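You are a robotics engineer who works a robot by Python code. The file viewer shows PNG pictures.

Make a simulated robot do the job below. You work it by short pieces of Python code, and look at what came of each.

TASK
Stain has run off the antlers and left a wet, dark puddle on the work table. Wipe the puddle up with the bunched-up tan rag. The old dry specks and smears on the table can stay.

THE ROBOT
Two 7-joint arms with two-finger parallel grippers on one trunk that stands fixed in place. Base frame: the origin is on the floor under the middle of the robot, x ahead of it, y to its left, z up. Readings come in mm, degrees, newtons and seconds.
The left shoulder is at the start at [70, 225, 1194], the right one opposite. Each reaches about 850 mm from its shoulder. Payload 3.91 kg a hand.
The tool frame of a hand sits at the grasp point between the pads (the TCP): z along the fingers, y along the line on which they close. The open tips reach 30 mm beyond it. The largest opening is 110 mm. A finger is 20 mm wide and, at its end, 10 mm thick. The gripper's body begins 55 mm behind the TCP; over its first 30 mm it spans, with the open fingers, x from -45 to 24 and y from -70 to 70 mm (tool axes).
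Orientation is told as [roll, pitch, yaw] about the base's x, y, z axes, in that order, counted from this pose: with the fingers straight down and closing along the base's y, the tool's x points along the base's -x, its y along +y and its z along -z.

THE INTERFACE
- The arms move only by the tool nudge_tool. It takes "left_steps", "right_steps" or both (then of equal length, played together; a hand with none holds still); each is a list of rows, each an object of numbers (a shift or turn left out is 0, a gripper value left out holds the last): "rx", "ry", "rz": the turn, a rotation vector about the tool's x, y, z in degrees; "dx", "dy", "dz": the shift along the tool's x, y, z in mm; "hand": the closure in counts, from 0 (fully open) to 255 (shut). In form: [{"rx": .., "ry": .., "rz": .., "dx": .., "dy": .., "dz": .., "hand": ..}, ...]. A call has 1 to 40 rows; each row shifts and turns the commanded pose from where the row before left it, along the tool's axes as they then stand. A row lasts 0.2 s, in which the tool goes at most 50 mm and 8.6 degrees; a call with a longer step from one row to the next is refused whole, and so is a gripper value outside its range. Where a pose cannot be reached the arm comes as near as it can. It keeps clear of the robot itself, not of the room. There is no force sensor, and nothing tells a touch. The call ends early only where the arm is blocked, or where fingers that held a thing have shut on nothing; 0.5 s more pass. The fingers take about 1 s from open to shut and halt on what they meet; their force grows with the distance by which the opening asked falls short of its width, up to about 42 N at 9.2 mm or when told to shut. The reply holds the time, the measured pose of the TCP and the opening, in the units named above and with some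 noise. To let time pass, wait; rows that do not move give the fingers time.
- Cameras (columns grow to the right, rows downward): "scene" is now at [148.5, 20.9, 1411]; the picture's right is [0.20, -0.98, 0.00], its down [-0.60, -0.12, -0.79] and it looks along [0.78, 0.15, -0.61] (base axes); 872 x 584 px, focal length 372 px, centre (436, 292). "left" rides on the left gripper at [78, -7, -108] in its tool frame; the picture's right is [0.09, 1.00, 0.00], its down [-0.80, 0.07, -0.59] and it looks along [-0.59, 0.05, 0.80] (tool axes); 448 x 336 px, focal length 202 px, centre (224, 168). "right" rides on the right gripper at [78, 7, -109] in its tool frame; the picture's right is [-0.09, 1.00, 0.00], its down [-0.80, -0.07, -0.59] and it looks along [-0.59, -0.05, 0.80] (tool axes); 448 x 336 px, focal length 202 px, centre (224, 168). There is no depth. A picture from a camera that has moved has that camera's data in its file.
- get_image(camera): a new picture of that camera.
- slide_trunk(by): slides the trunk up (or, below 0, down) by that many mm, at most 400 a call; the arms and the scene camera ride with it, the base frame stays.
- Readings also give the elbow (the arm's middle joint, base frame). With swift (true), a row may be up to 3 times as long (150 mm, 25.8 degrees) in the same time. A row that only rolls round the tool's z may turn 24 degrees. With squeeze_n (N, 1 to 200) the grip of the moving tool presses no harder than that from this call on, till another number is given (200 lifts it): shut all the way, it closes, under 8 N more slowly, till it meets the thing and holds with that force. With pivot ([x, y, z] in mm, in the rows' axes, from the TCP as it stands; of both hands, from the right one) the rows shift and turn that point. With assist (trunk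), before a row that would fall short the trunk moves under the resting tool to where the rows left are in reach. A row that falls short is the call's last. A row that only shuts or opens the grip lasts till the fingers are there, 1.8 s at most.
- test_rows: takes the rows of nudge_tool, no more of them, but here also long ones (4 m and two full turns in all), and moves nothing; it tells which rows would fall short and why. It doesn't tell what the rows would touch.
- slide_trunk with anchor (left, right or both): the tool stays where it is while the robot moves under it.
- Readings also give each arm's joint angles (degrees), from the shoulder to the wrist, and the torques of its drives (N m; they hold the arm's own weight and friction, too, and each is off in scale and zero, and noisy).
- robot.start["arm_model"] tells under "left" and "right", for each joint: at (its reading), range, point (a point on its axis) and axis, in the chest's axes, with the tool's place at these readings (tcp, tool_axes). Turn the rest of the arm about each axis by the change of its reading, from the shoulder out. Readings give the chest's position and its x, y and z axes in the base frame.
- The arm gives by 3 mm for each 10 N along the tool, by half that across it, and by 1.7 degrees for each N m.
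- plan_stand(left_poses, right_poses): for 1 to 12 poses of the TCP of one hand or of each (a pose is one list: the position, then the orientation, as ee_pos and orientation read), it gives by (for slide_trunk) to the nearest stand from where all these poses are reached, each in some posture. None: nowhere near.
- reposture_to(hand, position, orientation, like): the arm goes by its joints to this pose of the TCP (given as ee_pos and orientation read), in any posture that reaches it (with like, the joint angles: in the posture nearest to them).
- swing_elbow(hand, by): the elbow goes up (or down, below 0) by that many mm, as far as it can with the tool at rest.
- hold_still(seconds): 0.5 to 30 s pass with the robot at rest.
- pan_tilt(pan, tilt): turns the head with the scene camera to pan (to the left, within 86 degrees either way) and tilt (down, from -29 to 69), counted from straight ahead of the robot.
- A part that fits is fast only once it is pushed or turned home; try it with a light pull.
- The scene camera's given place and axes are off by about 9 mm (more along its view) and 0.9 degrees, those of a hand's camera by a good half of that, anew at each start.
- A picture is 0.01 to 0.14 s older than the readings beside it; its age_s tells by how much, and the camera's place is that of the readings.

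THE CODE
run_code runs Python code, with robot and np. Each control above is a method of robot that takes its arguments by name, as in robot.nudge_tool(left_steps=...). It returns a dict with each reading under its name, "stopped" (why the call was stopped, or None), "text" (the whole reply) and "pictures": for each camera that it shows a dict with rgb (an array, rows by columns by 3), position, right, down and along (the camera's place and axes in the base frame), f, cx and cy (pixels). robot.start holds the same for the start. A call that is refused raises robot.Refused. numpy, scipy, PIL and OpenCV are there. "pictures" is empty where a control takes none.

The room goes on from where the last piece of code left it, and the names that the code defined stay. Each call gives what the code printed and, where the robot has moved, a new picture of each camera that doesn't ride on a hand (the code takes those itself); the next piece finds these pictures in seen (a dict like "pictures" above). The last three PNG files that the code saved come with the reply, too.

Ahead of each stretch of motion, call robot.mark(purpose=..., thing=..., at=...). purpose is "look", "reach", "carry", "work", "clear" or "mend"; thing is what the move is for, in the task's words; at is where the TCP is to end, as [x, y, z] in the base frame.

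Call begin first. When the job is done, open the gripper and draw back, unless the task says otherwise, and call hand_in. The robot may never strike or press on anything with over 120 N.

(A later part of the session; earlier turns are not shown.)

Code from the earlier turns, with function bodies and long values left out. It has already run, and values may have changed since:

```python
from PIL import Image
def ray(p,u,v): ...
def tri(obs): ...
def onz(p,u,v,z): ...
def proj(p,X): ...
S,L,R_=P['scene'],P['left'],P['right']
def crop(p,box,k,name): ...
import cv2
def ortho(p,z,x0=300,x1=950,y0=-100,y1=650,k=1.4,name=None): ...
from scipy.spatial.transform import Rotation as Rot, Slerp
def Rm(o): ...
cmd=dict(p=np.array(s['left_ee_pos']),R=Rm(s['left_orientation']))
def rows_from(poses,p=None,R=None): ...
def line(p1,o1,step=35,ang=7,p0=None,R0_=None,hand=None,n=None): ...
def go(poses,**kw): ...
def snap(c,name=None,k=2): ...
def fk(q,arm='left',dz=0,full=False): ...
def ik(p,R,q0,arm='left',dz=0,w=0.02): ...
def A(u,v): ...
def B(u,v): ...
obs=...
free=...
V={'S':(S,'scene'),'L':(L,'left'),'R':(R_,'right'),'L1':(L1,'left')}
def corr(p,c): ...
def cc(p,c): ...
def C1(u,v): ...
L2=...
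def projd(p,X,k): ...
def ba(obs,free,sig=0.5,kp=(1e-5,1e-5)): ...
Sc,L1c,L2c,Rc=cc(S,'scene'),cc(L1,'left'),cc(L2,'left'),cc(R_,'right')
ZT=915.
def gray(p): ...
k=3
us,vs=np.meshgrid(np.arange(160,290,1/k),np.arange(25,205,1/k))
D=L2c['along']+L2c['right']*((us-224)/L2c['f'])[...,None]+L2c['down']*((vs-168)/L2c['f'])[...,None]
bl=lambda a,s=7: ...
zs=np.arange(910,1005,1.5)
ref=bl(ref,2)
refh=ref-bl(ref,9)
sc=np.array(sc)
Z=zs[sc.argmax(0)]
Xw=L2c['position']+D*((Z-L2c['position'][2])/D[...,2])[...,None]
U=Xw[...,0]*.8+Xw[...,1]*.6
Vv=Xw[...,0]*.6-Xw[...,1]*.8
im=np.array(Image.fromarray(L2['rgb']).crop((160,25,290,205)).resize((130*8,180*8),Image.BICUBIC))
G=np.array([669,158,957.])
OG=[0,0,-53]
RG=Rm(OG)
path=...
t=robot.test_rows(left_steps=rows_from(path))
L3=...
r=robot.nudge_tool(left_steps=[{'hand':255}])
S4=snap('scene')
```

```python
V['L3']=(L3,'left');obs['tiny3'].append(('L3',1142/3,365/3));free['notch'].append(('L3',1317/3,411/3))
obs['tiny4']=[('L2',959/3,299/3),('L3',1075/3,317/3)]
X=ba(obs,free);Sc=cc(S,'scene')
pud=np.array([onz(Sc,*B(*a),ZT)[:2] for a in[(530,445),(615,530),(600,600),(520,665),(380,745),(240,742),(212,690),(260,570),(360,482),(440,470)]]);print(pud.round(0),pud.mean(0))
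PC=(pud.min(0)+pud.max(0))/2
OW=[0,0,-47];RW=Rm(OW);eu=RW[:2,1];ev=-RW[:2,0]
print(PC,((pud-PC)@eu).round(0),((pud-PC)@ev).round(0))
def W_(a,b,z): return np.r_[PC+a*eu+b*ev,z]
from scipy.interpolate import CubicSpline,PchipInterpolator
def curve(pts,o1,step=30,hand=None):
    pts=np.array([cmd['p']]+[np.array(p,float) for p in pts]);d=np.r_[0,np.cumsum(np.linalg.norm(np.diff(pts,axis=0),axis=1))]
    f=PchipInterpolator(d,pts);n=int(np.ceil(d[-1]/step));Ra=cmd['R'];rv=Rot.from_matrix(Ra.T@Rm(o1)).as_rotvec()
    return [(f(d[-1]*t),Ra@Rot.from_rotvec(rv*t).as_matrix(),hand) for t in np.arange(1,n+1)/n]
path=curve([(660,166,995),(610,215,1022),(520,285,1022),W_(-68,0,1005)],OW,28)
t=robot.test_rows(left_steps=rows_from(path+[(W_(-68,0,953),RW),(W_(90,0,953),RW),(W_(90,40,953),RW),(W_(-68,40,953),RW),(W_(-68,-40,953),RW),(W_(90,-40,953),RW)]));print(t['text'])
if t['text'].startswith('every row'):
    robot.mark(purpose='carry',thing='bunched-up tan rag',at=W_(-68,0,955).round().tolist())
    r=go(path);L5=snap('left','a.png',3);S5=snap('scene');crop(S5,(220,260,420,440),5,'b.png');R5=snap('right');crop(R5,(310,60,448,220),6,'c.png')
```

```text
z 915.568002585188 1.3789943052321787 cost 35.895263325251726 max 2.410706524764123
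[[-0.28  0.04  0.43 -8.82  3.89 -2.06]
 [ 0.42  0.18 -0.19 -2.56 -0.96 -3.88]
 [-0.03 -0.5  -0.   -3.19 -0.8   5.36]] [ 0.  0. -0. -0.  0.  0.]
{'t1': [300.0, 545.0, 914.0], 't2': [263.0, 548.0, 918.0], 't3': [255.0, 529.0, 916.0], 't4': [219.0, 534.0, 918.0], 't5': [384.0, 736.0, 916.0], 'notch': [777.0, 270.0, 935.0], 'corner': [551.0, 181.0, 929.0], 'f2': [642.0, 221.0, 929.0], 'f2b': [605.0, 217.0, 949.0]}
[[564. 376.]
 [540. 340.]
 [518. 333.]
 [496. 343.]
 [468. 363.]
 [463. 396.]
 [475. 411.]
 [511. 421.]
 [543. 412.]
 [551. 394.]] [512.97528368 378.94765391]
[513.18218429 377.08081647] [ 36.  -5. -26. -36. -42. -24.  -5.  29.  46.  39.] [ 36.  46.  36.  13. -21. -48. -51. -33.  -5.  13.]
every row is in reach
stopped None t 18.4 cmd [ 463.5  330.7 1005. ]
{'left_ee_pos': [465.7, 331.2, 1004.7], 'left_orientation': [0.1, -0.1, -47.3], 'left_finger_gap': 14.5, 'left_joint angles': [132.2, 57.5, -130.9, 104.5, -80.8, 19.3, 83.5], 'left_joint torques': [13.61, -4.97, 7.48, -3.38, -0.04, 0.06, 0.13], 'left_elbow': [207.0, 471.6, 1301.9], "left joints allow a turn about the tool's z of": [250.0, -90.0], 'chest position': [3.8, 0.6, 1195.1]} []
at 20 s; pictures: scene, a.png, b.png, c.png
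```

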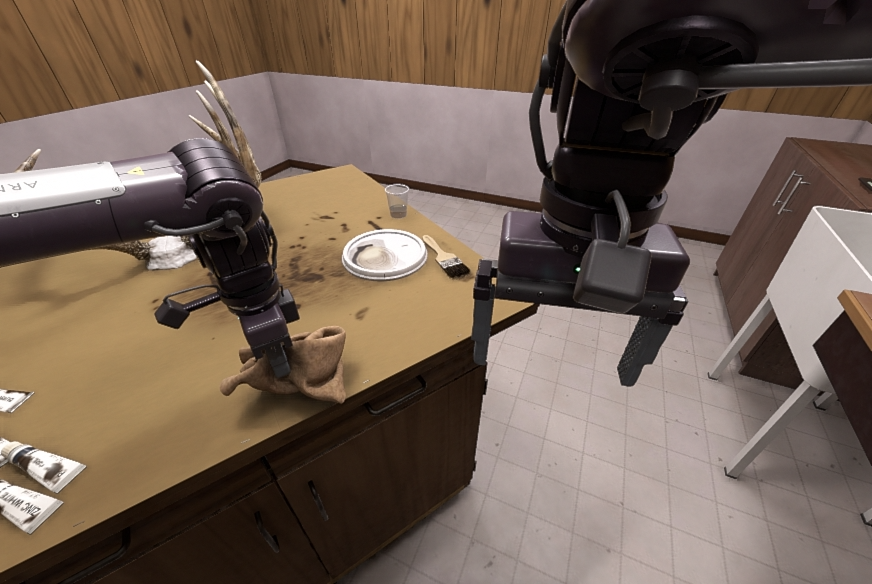

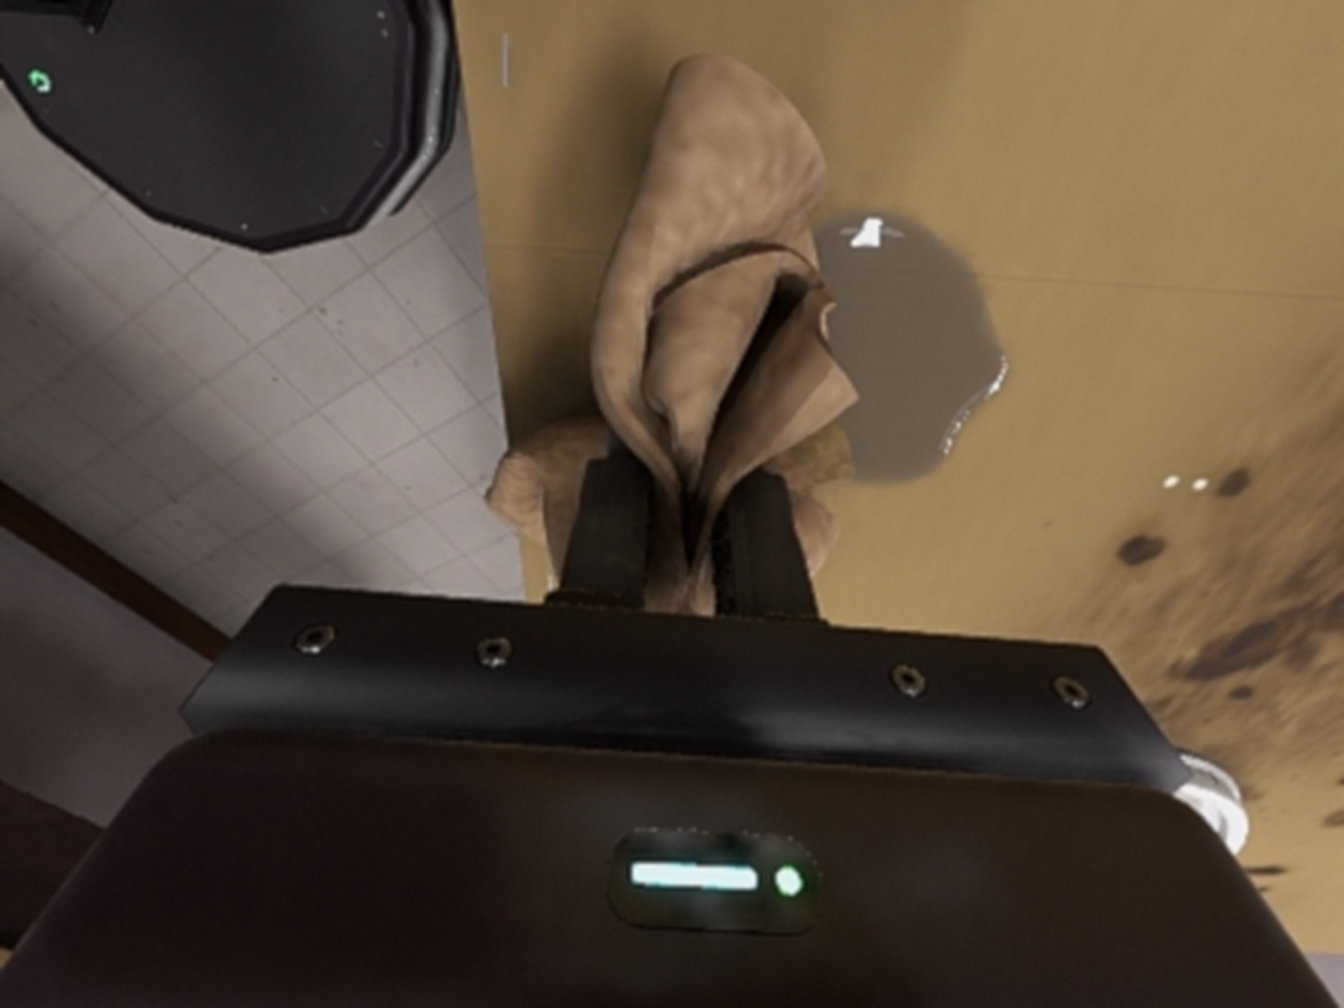

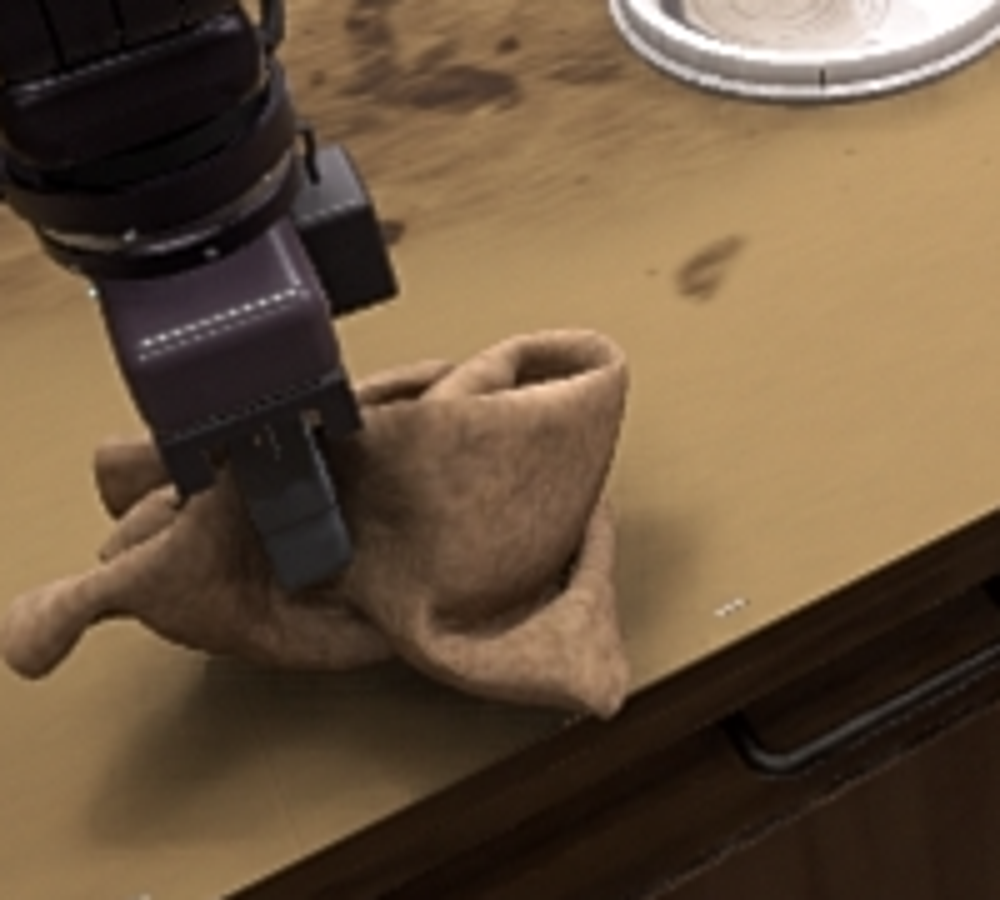

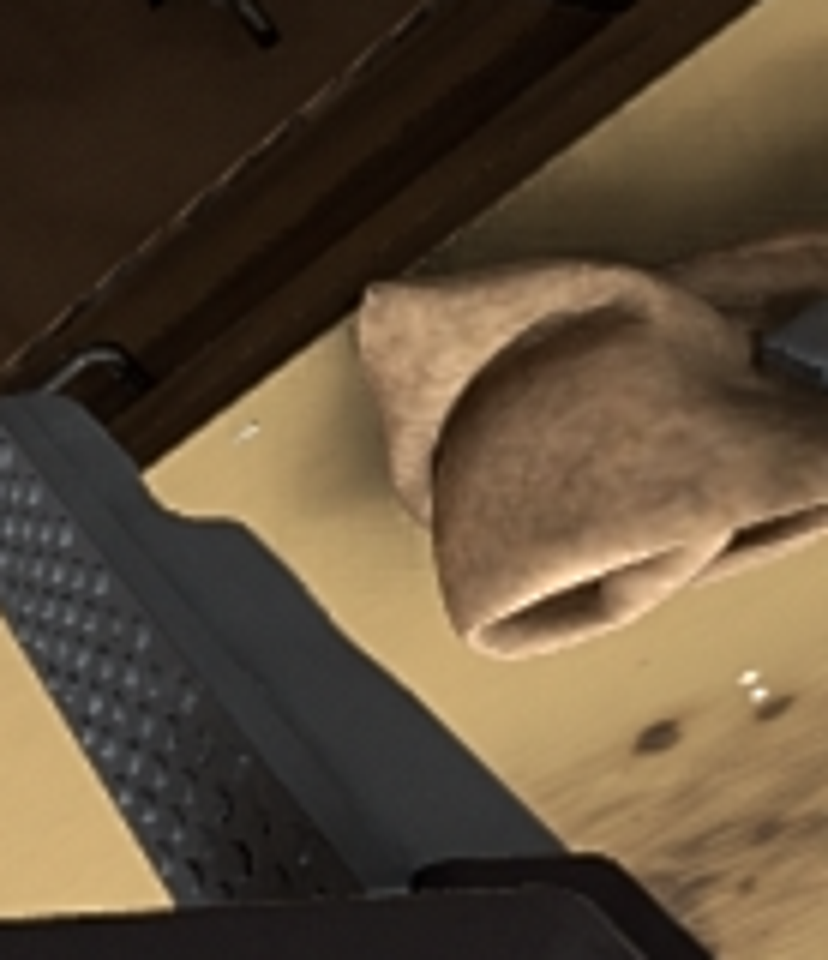

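```python
robot.mark(purpose='work',thing='puddle of stain',at=W_(100,0,956).round().tolist())
path=[(W_(-68,0,z),RW) for z in(988,974,964)]+[(W_(-64,0,958),RW)]+[(W_(a,0,956),RW) for a in np.linspace(-55,100,14)]
r=go(path)
def look():
    global Ln,Sn,Rn
    Ln=snap('left','a.png',3);Sn=snap('scene');crop(Sn,(200,260,400,440),5,'b.png');Rn=snap('right');crop(Rn,(310,60,448,220),6,'c.png')
look()
```

```text
stopped None t 24.5 cmd [586.3 445.3 956. ]
{'left_ee_pos': [585.6, 444.8, 957.4], 'left_orientation': [-0.5, -0.1, -47.1], 'left_finger_gap': 14.5, 'left_joint angles': [113.8, 40.0, -138.6, 56.3, -72.0, 33.3, 56.7], 'left_joint torques': [15.69, -1.08, 3.07, -4.75, 0.73, -1.02, 0.18], 'left_elbow': [292.3, 410.2, 1275.3], "left joints allow a turn about the tool's z of": [230.0, -120.0], 'chest position': [3.6, 0.3, 1193.5]} []
at 25 s; pictures: scene, a.png, b.png, c.png
```

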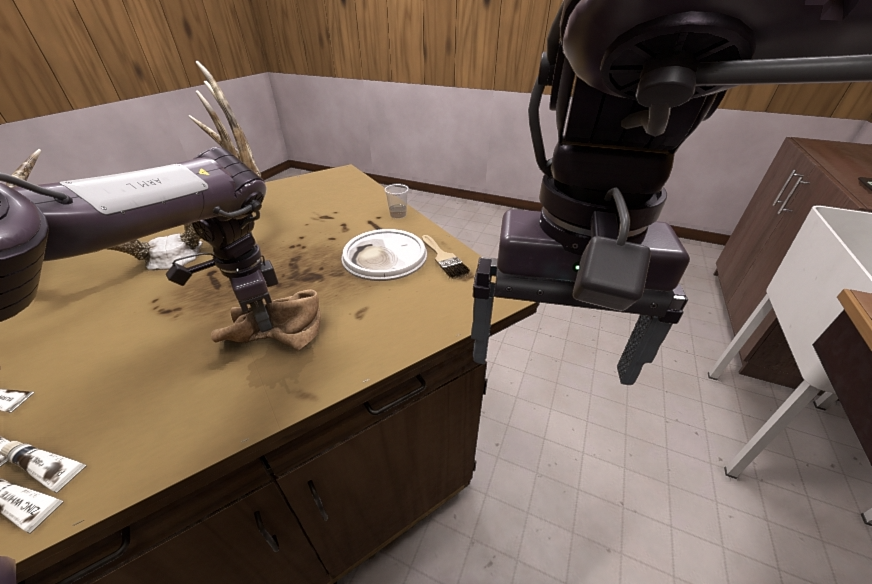

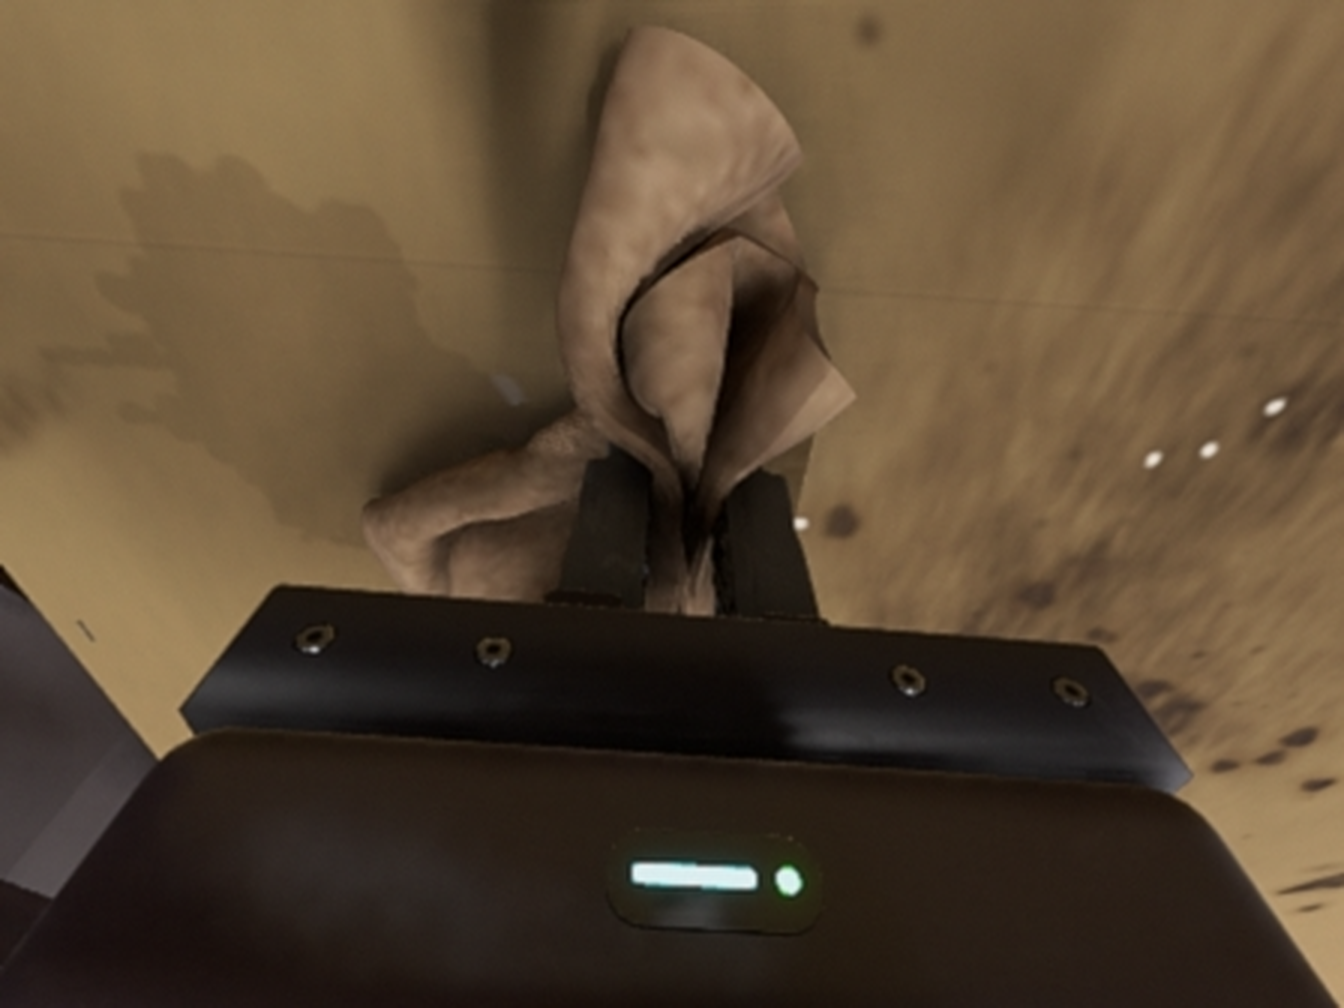

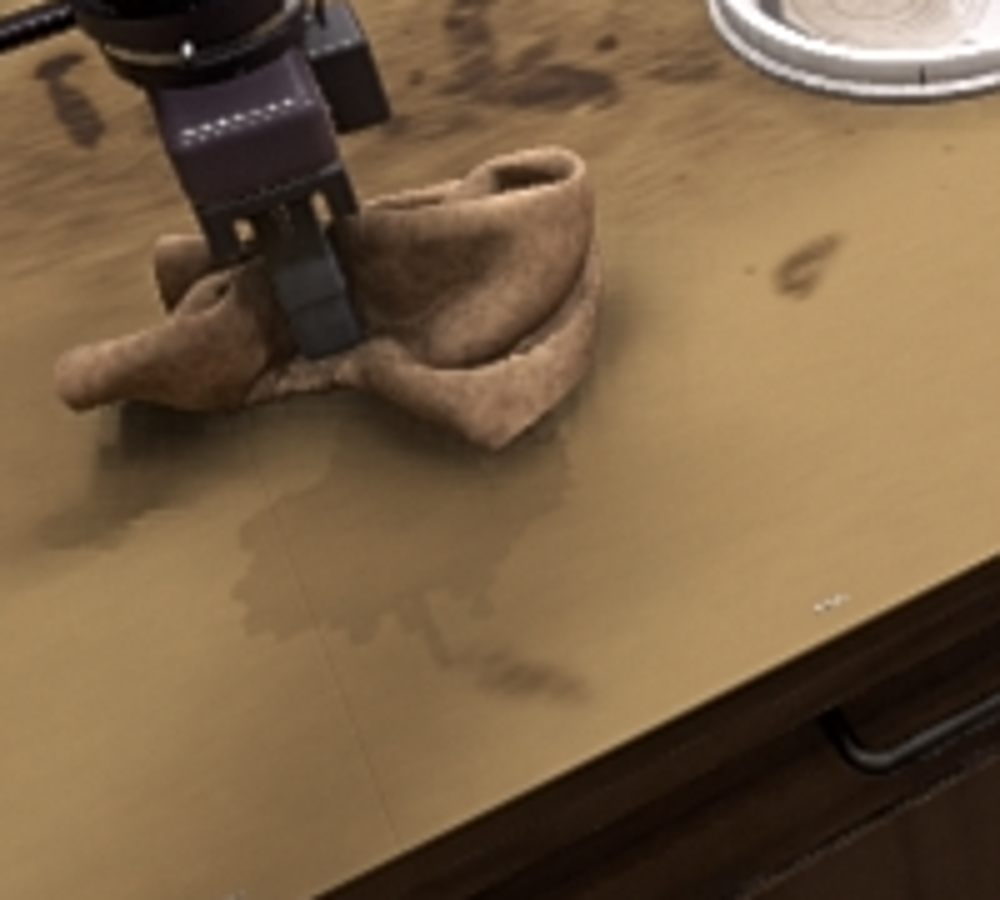

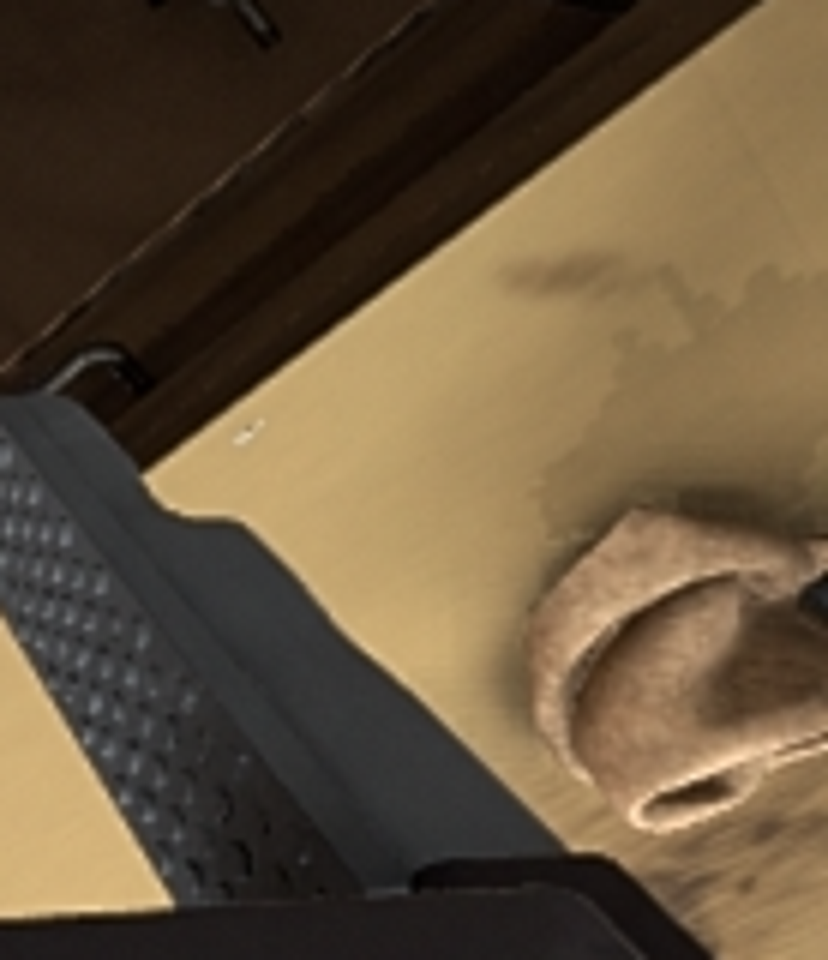

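```python
def omap(p,k=3,h=150):
    a=h-np.arange(2*h*k)/k;b=-h+np.arange(2*h*k)/k
    Aa,Bb=np.meshgrid(a,b,indexing='ij');XY=PC+Aa[...,None]*eu+Bb[...,None]*ev
    uv=proj(p,np.concatenate([XY,np.full(Aa.shape+(1,),ZT)],-1)).astype(np.float32)-.5
    return cv2.remap(p['rgb'],uv[...,0],uv[...,1],cv2.INTER_CUBIC)
def grid(im,k=3,h=150):
    im=im.copy();i2=im.copy()
    for t in range(-100,101,50):
        cv2.line(i2,(0,(h-t)*k),(2*h*k,(h-t)*k),(0,255,255),1);cv2.putText(i2,'a%d'%t,(0,(h-t)*k-2),0,.5,(255,0,0),2)
        cv2.line(i2,((h+t)*k,0),((h+t)*k,2*h*k),(0,255,255),1);cv2.putText(i2,'b%d'%t,((h+t)*k,14),0,.5,(255,0,0),2)
    pp=np.c_[(h+(pud-PC)@ev)*k,(h-(pud-PC)@eu)*k].astype(np.int32);cv2.polylines(i2,[pp],True,(255,0,0),1)
    return cv2.addWeighted(im,.6,i2,.4,0)
def enh(im): return np.clip((im.astype(float)-40)*1.7,0,255).astype(np.uint8)
Image.fromarray(grid(enh(omap(cc(Sn,'scene'))))).save('a.png');Image.fromarray(grid(enh(omap(cc(Ln,'left'))))).save('b.png')
S6,L6=Sn,Ln
```

```text
at 25 s; pictures: a.png, b.png
```

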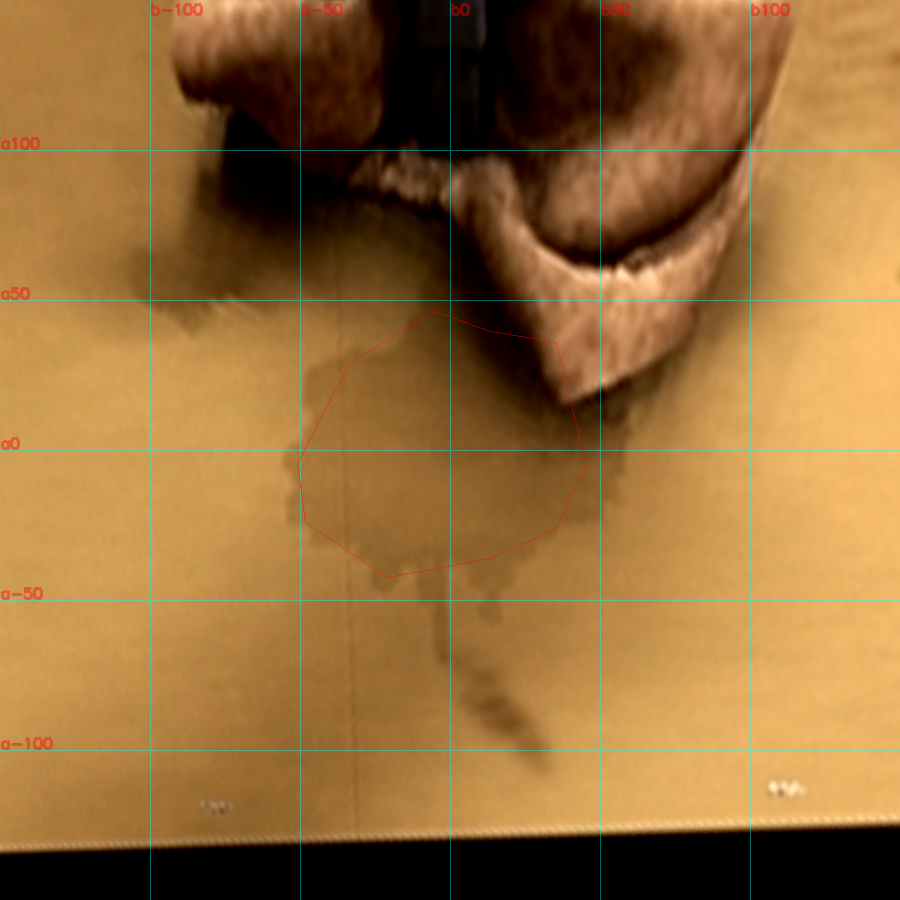

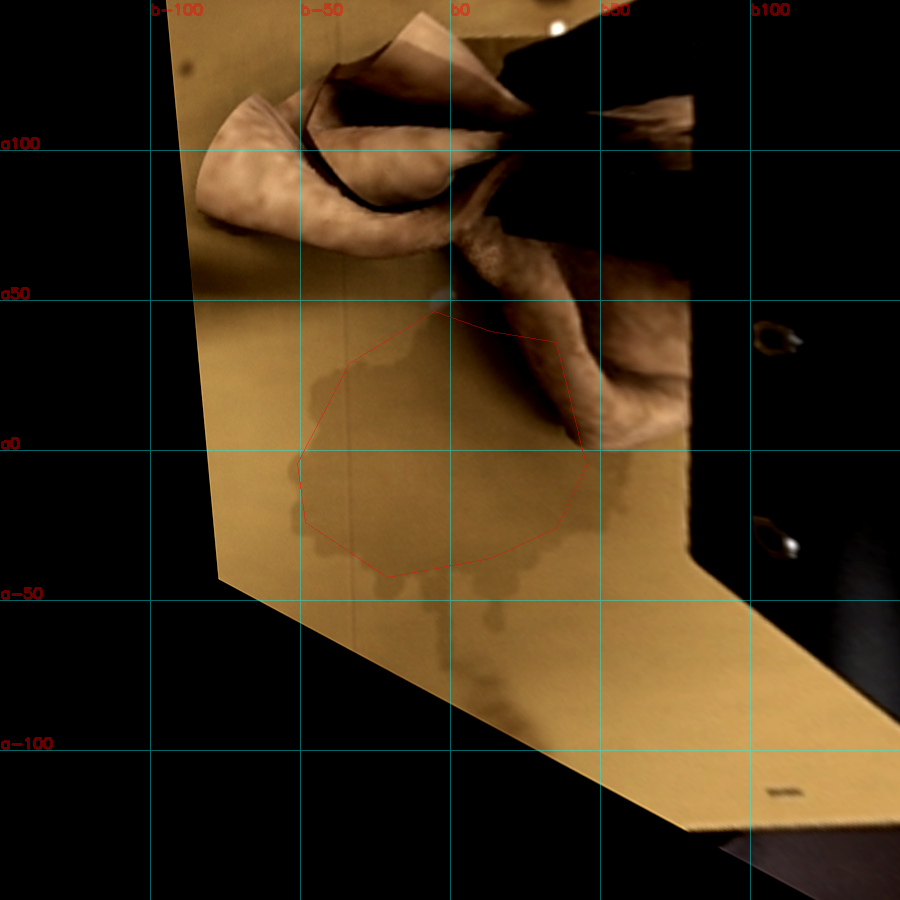

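```python
def stroke(ab,z=956,step=14):
    a0=[(cmd['p'][:2]-PC)@eu,(cmd['p'][:2]-PC)@ev];pts=np.array([a0]+ab,float)
    d=np.r_[0,np.cumsum(np.linalg.norm(np.diff(pts,axis=0),axis=1))];f=PchipInterpolator(d,pts);n=int(np.ceil(d[-1]/step))
    return [(W_(*f(d[-1]*t),z),RW) for t in np.arange(1,n+1)/n]
path=stroke([(75,22),(40,28),(-45,28),(-70,14),(-72,-8),(-45,-28),(40,-28),(120,-28)],955.5)
t=robot.test_rows(left_steps=rows_from(path));print(len(path),t['text'])
if t['text'].startswith('every row'):
    robot.mark(purpose='work',thing='puddle of stain',at=path[-1][0].round().tolist())
    r=go(path);look()
    Image.fromarray(grid(enh(omap(cc(Sn,'scene'))))).save('c.png')
```

```text
29 every row is in reach
stopped None t 30.8 cmd [581.8 479.4 955.5]
{'left_ee_pos': [580.3, 477.9, 958.2], 'left_orientation': [-0.3, -0.1, -47.1], 'left_finger_gap': 14.5, 'left_joint angles': [110.4, 42.2, -134.2, 49.8, -76.2, 31.0, 48.4], 'left_joint torques': [16.41, -1.38, 3.55, -4.46, 0.83, -0.74, 0.18], 'left_elbow': [288.6, 417.2, 1263.4], "left joints allow a turn about the tool's z of": [220.0, -130.0], 'chest position': [3.4, 0.3, 1194.5]} []
at 31 s; pictures: scene, a.png, b.png, c.png
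```

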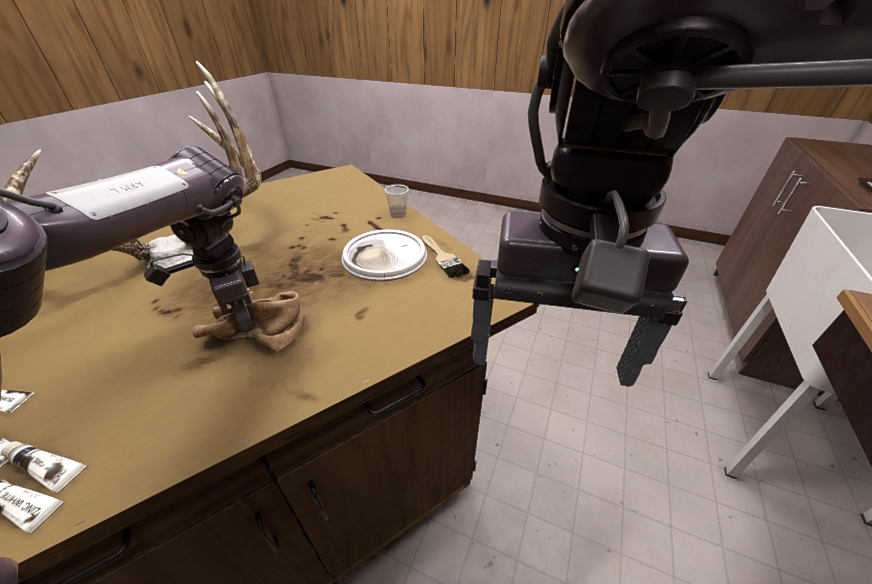

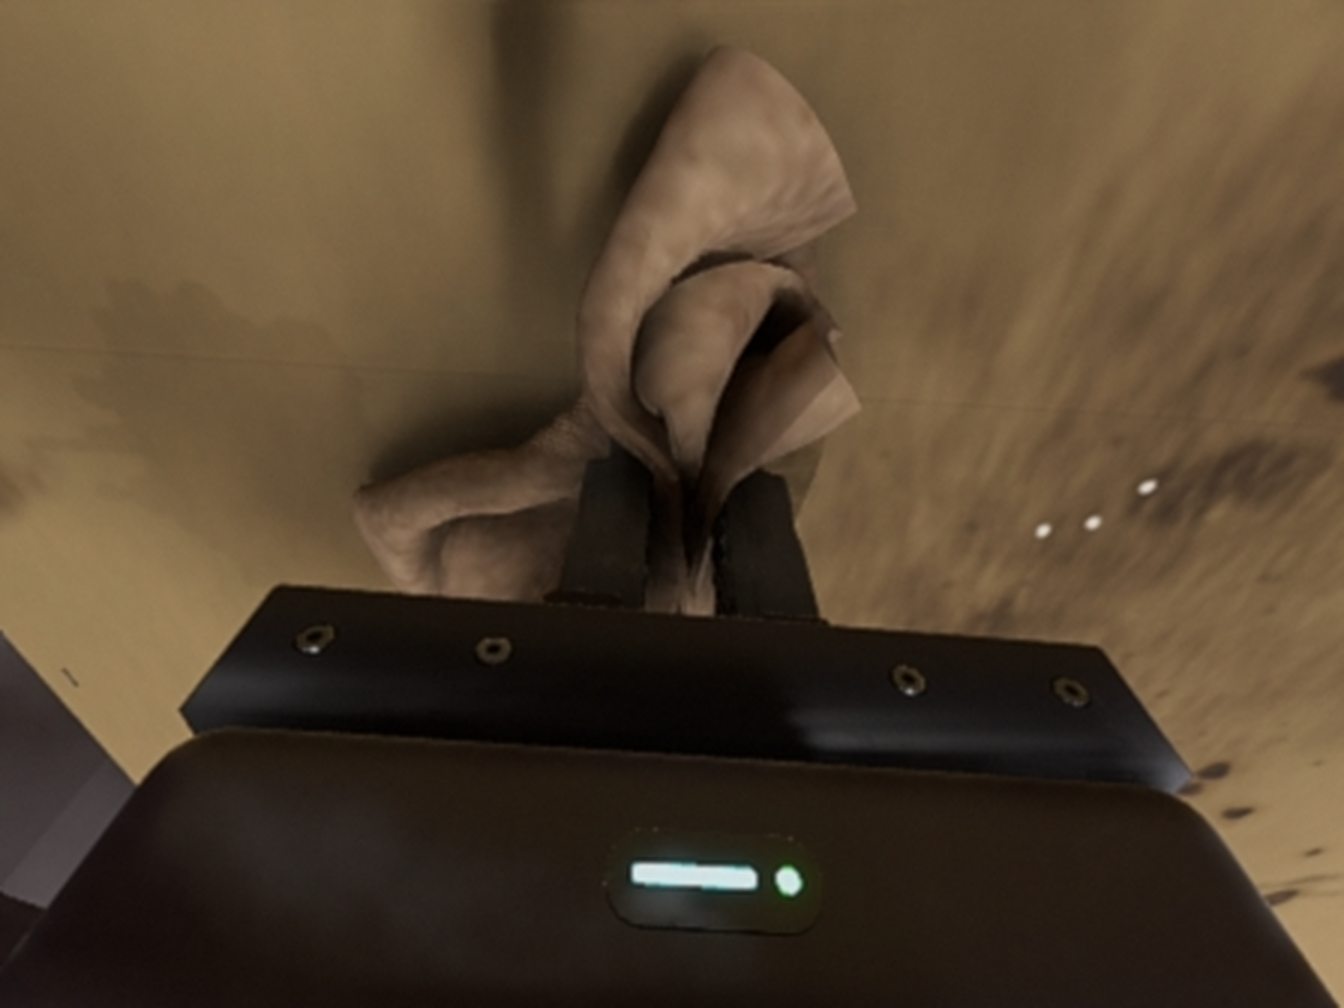

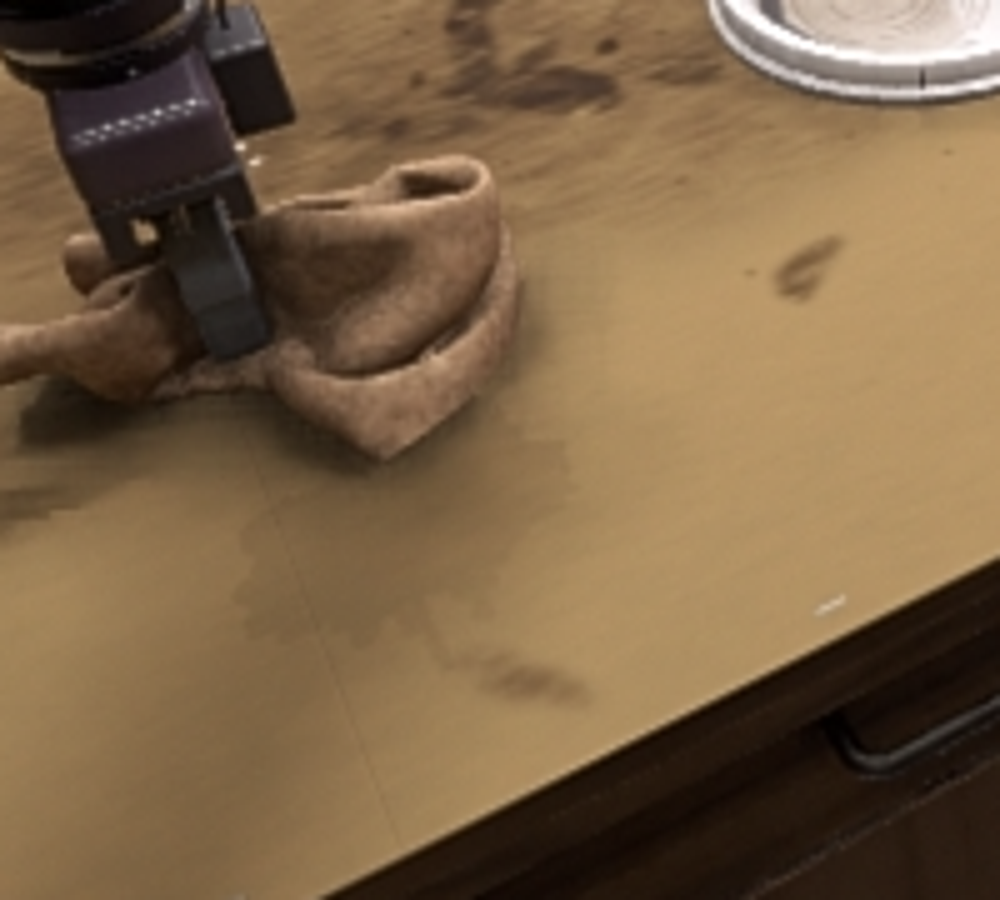

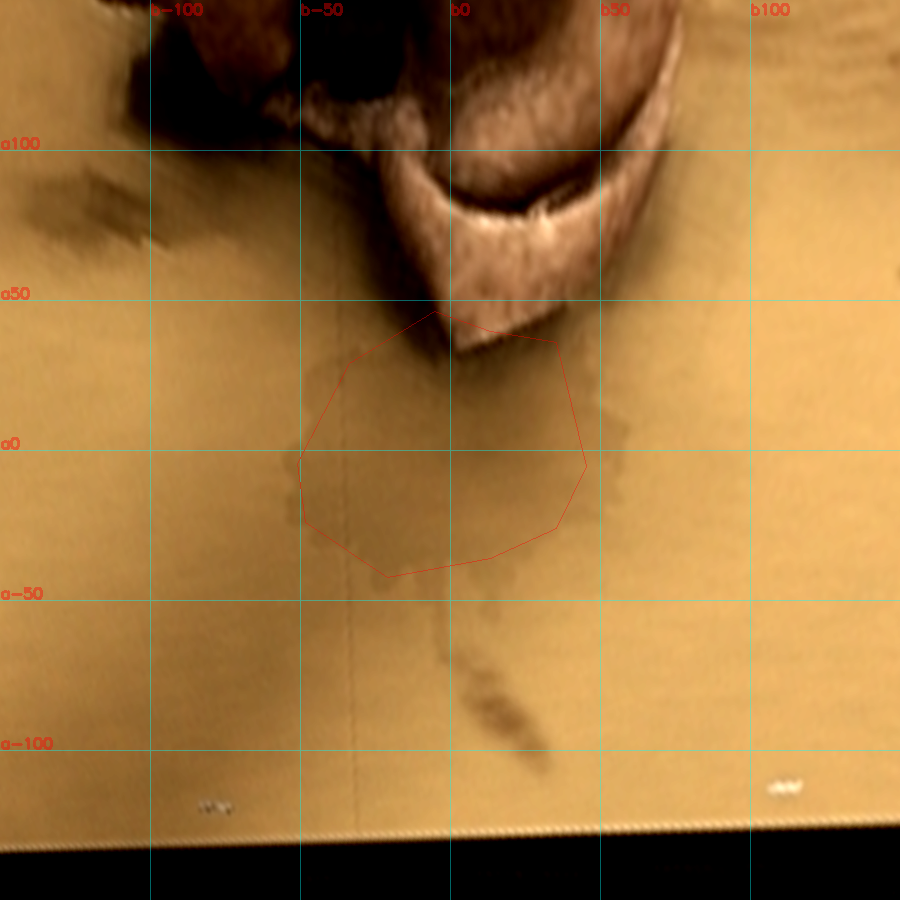

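```python
PUT=np.array([671,166,962.])
path=curve([(583,472,990),(600,410,1022),(640,265,1025)],[0,0,-51],30)
t=robot.test_rows(left_steps=rows_from(path+[((668,175,1010),RG),(PUT,RG)]));print(len(path),t['text'])
if t['text'].startswith('every row'):
    robot.mark(purpose='carry',thing='bunched-up tan rag',at=PUT.tolist())
    r=go(path);look()
    Image.fromarray(np.hstack([grid(enh(omap(cc(S,'scene'),2,200)),2,200),grid(enh(omap(cc(Sn,'scene'),2,200)),2,200)])).save('c.png')
```

```text
9 every row is in reach
stopped None t 33.5 cmd [ 640.  265. 1025.]
{'left_ee_pos': [640.5, 266.3, 1024.2], 'left_orientation': [-0.3, 0.0, -50.9], 'left_finger_gap': 14.2, 'left_joint angles': [113.7, 17.6, -131.6, 48.0, -80.3, 39.2, 64.6], 'left_joint torques': [21.73, 0.18, 3.94, -5.02, 0.26, -0.02, -0.18], 'left_elbow': [340.4, 301.6, 1301.7], "left joints allow a turn about the tool's z of": [240.0, -110.0], 'chest position': [4.6, 1.1, 1195.0]} []
at 34 s; pictures: scene, a.png, b.png, c.png
```

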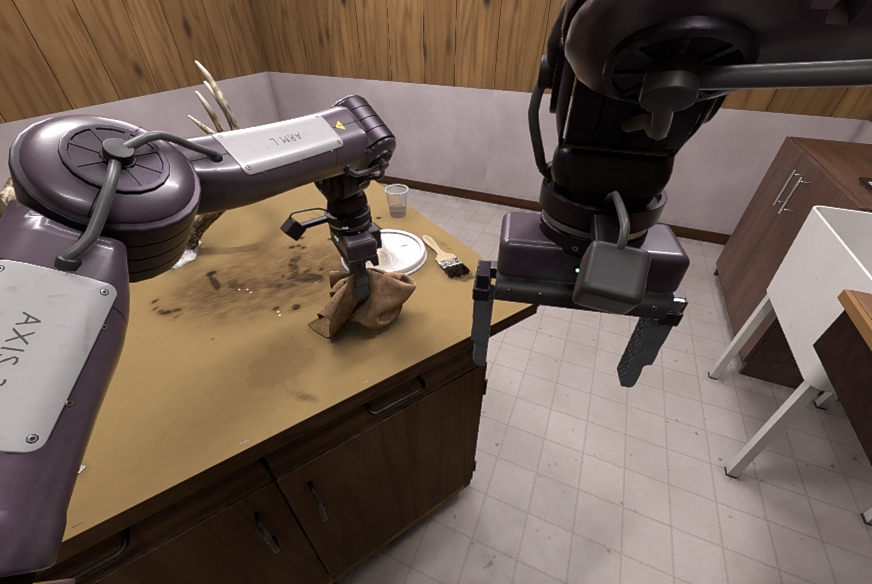

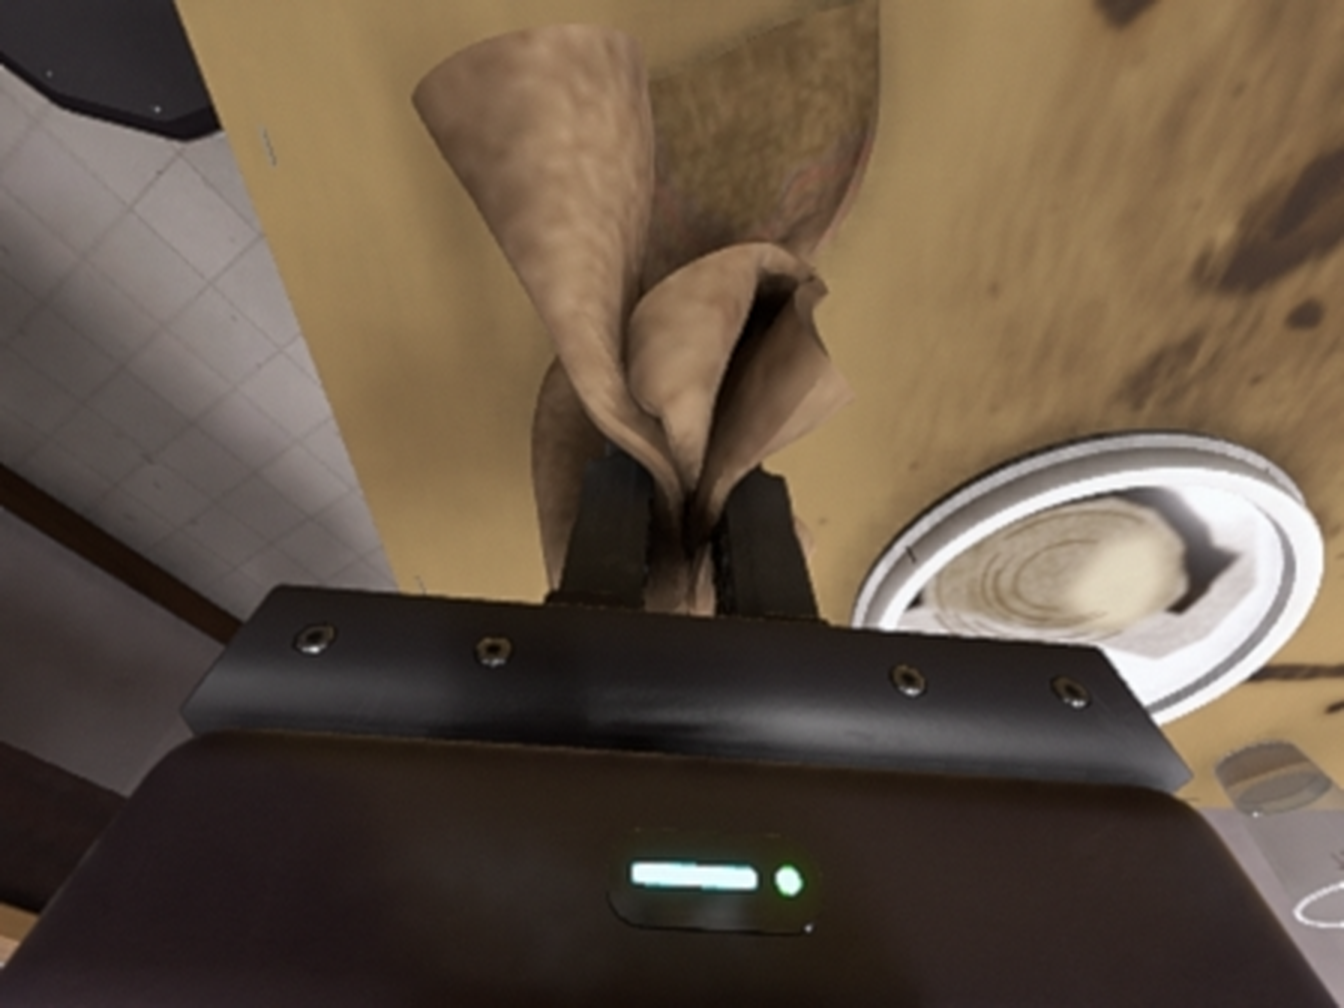

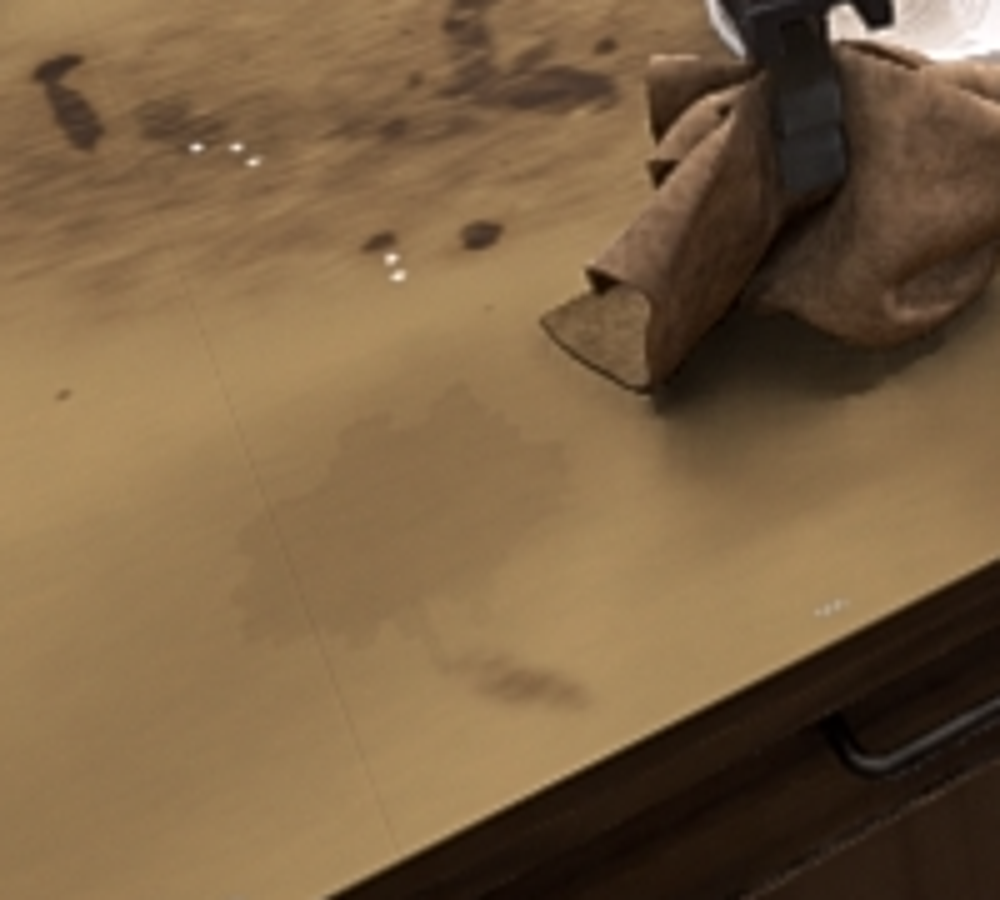

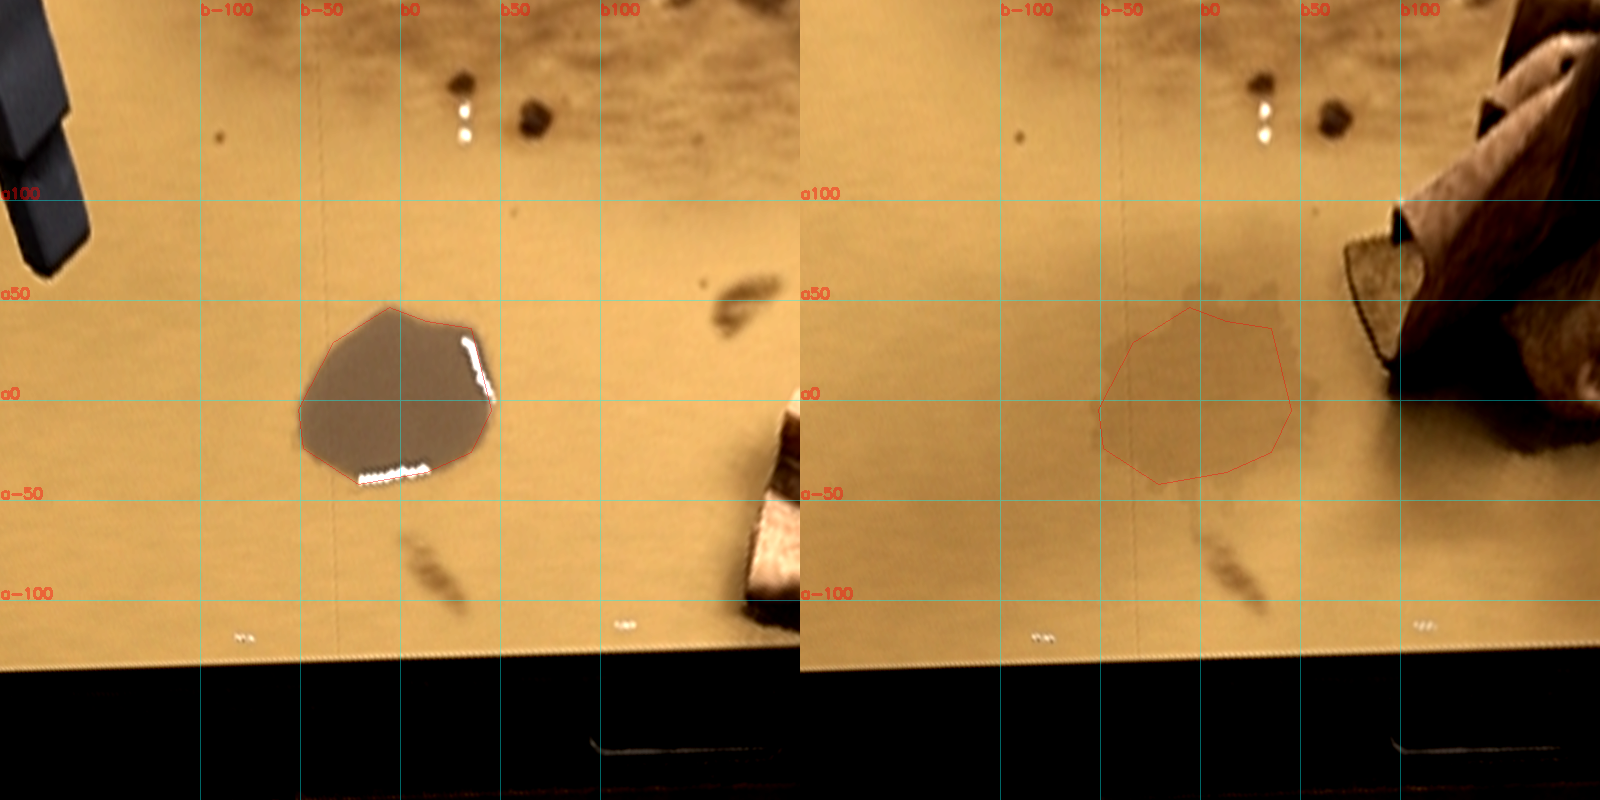

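```python
def ratio(p):
    a=cv2.GaussianBlur(omap(cc(p,'scene'),2,130).astype(np.float32)[...,:2].mean(-1),(0,0),1.5)
    return a
def contrast(p):
    a=ratio(p);g=lambda A_,B_:a[(130-A_)*2-4:(130-A_)*2+5,(130+B_)*2-4:(130+B_)*2+5].mean()
    return [round(float(g(*i)/g(*o)),3) for i,o in[((-12,-47),(-12,-60)),((-27,-38),(-40,-42)),((-15,42),(-30,48)),((-30,-10),(-50,-14))]]
S8=Sn
print(contrast(S6),contrast(S8))
robot.hold_still(seconds=5)
S9=snap('scene');print(contrast(S9));crop(S9,(200,260,400,440),5,'b.png')
```

```text
[0.874, 0.921, 0.868, 0.96] [0.94, 0.934, 0.924, 0.901]
[0.958, 0.948, 0.936, 0.912]
at 39 s; pictures: scene, b.png
```

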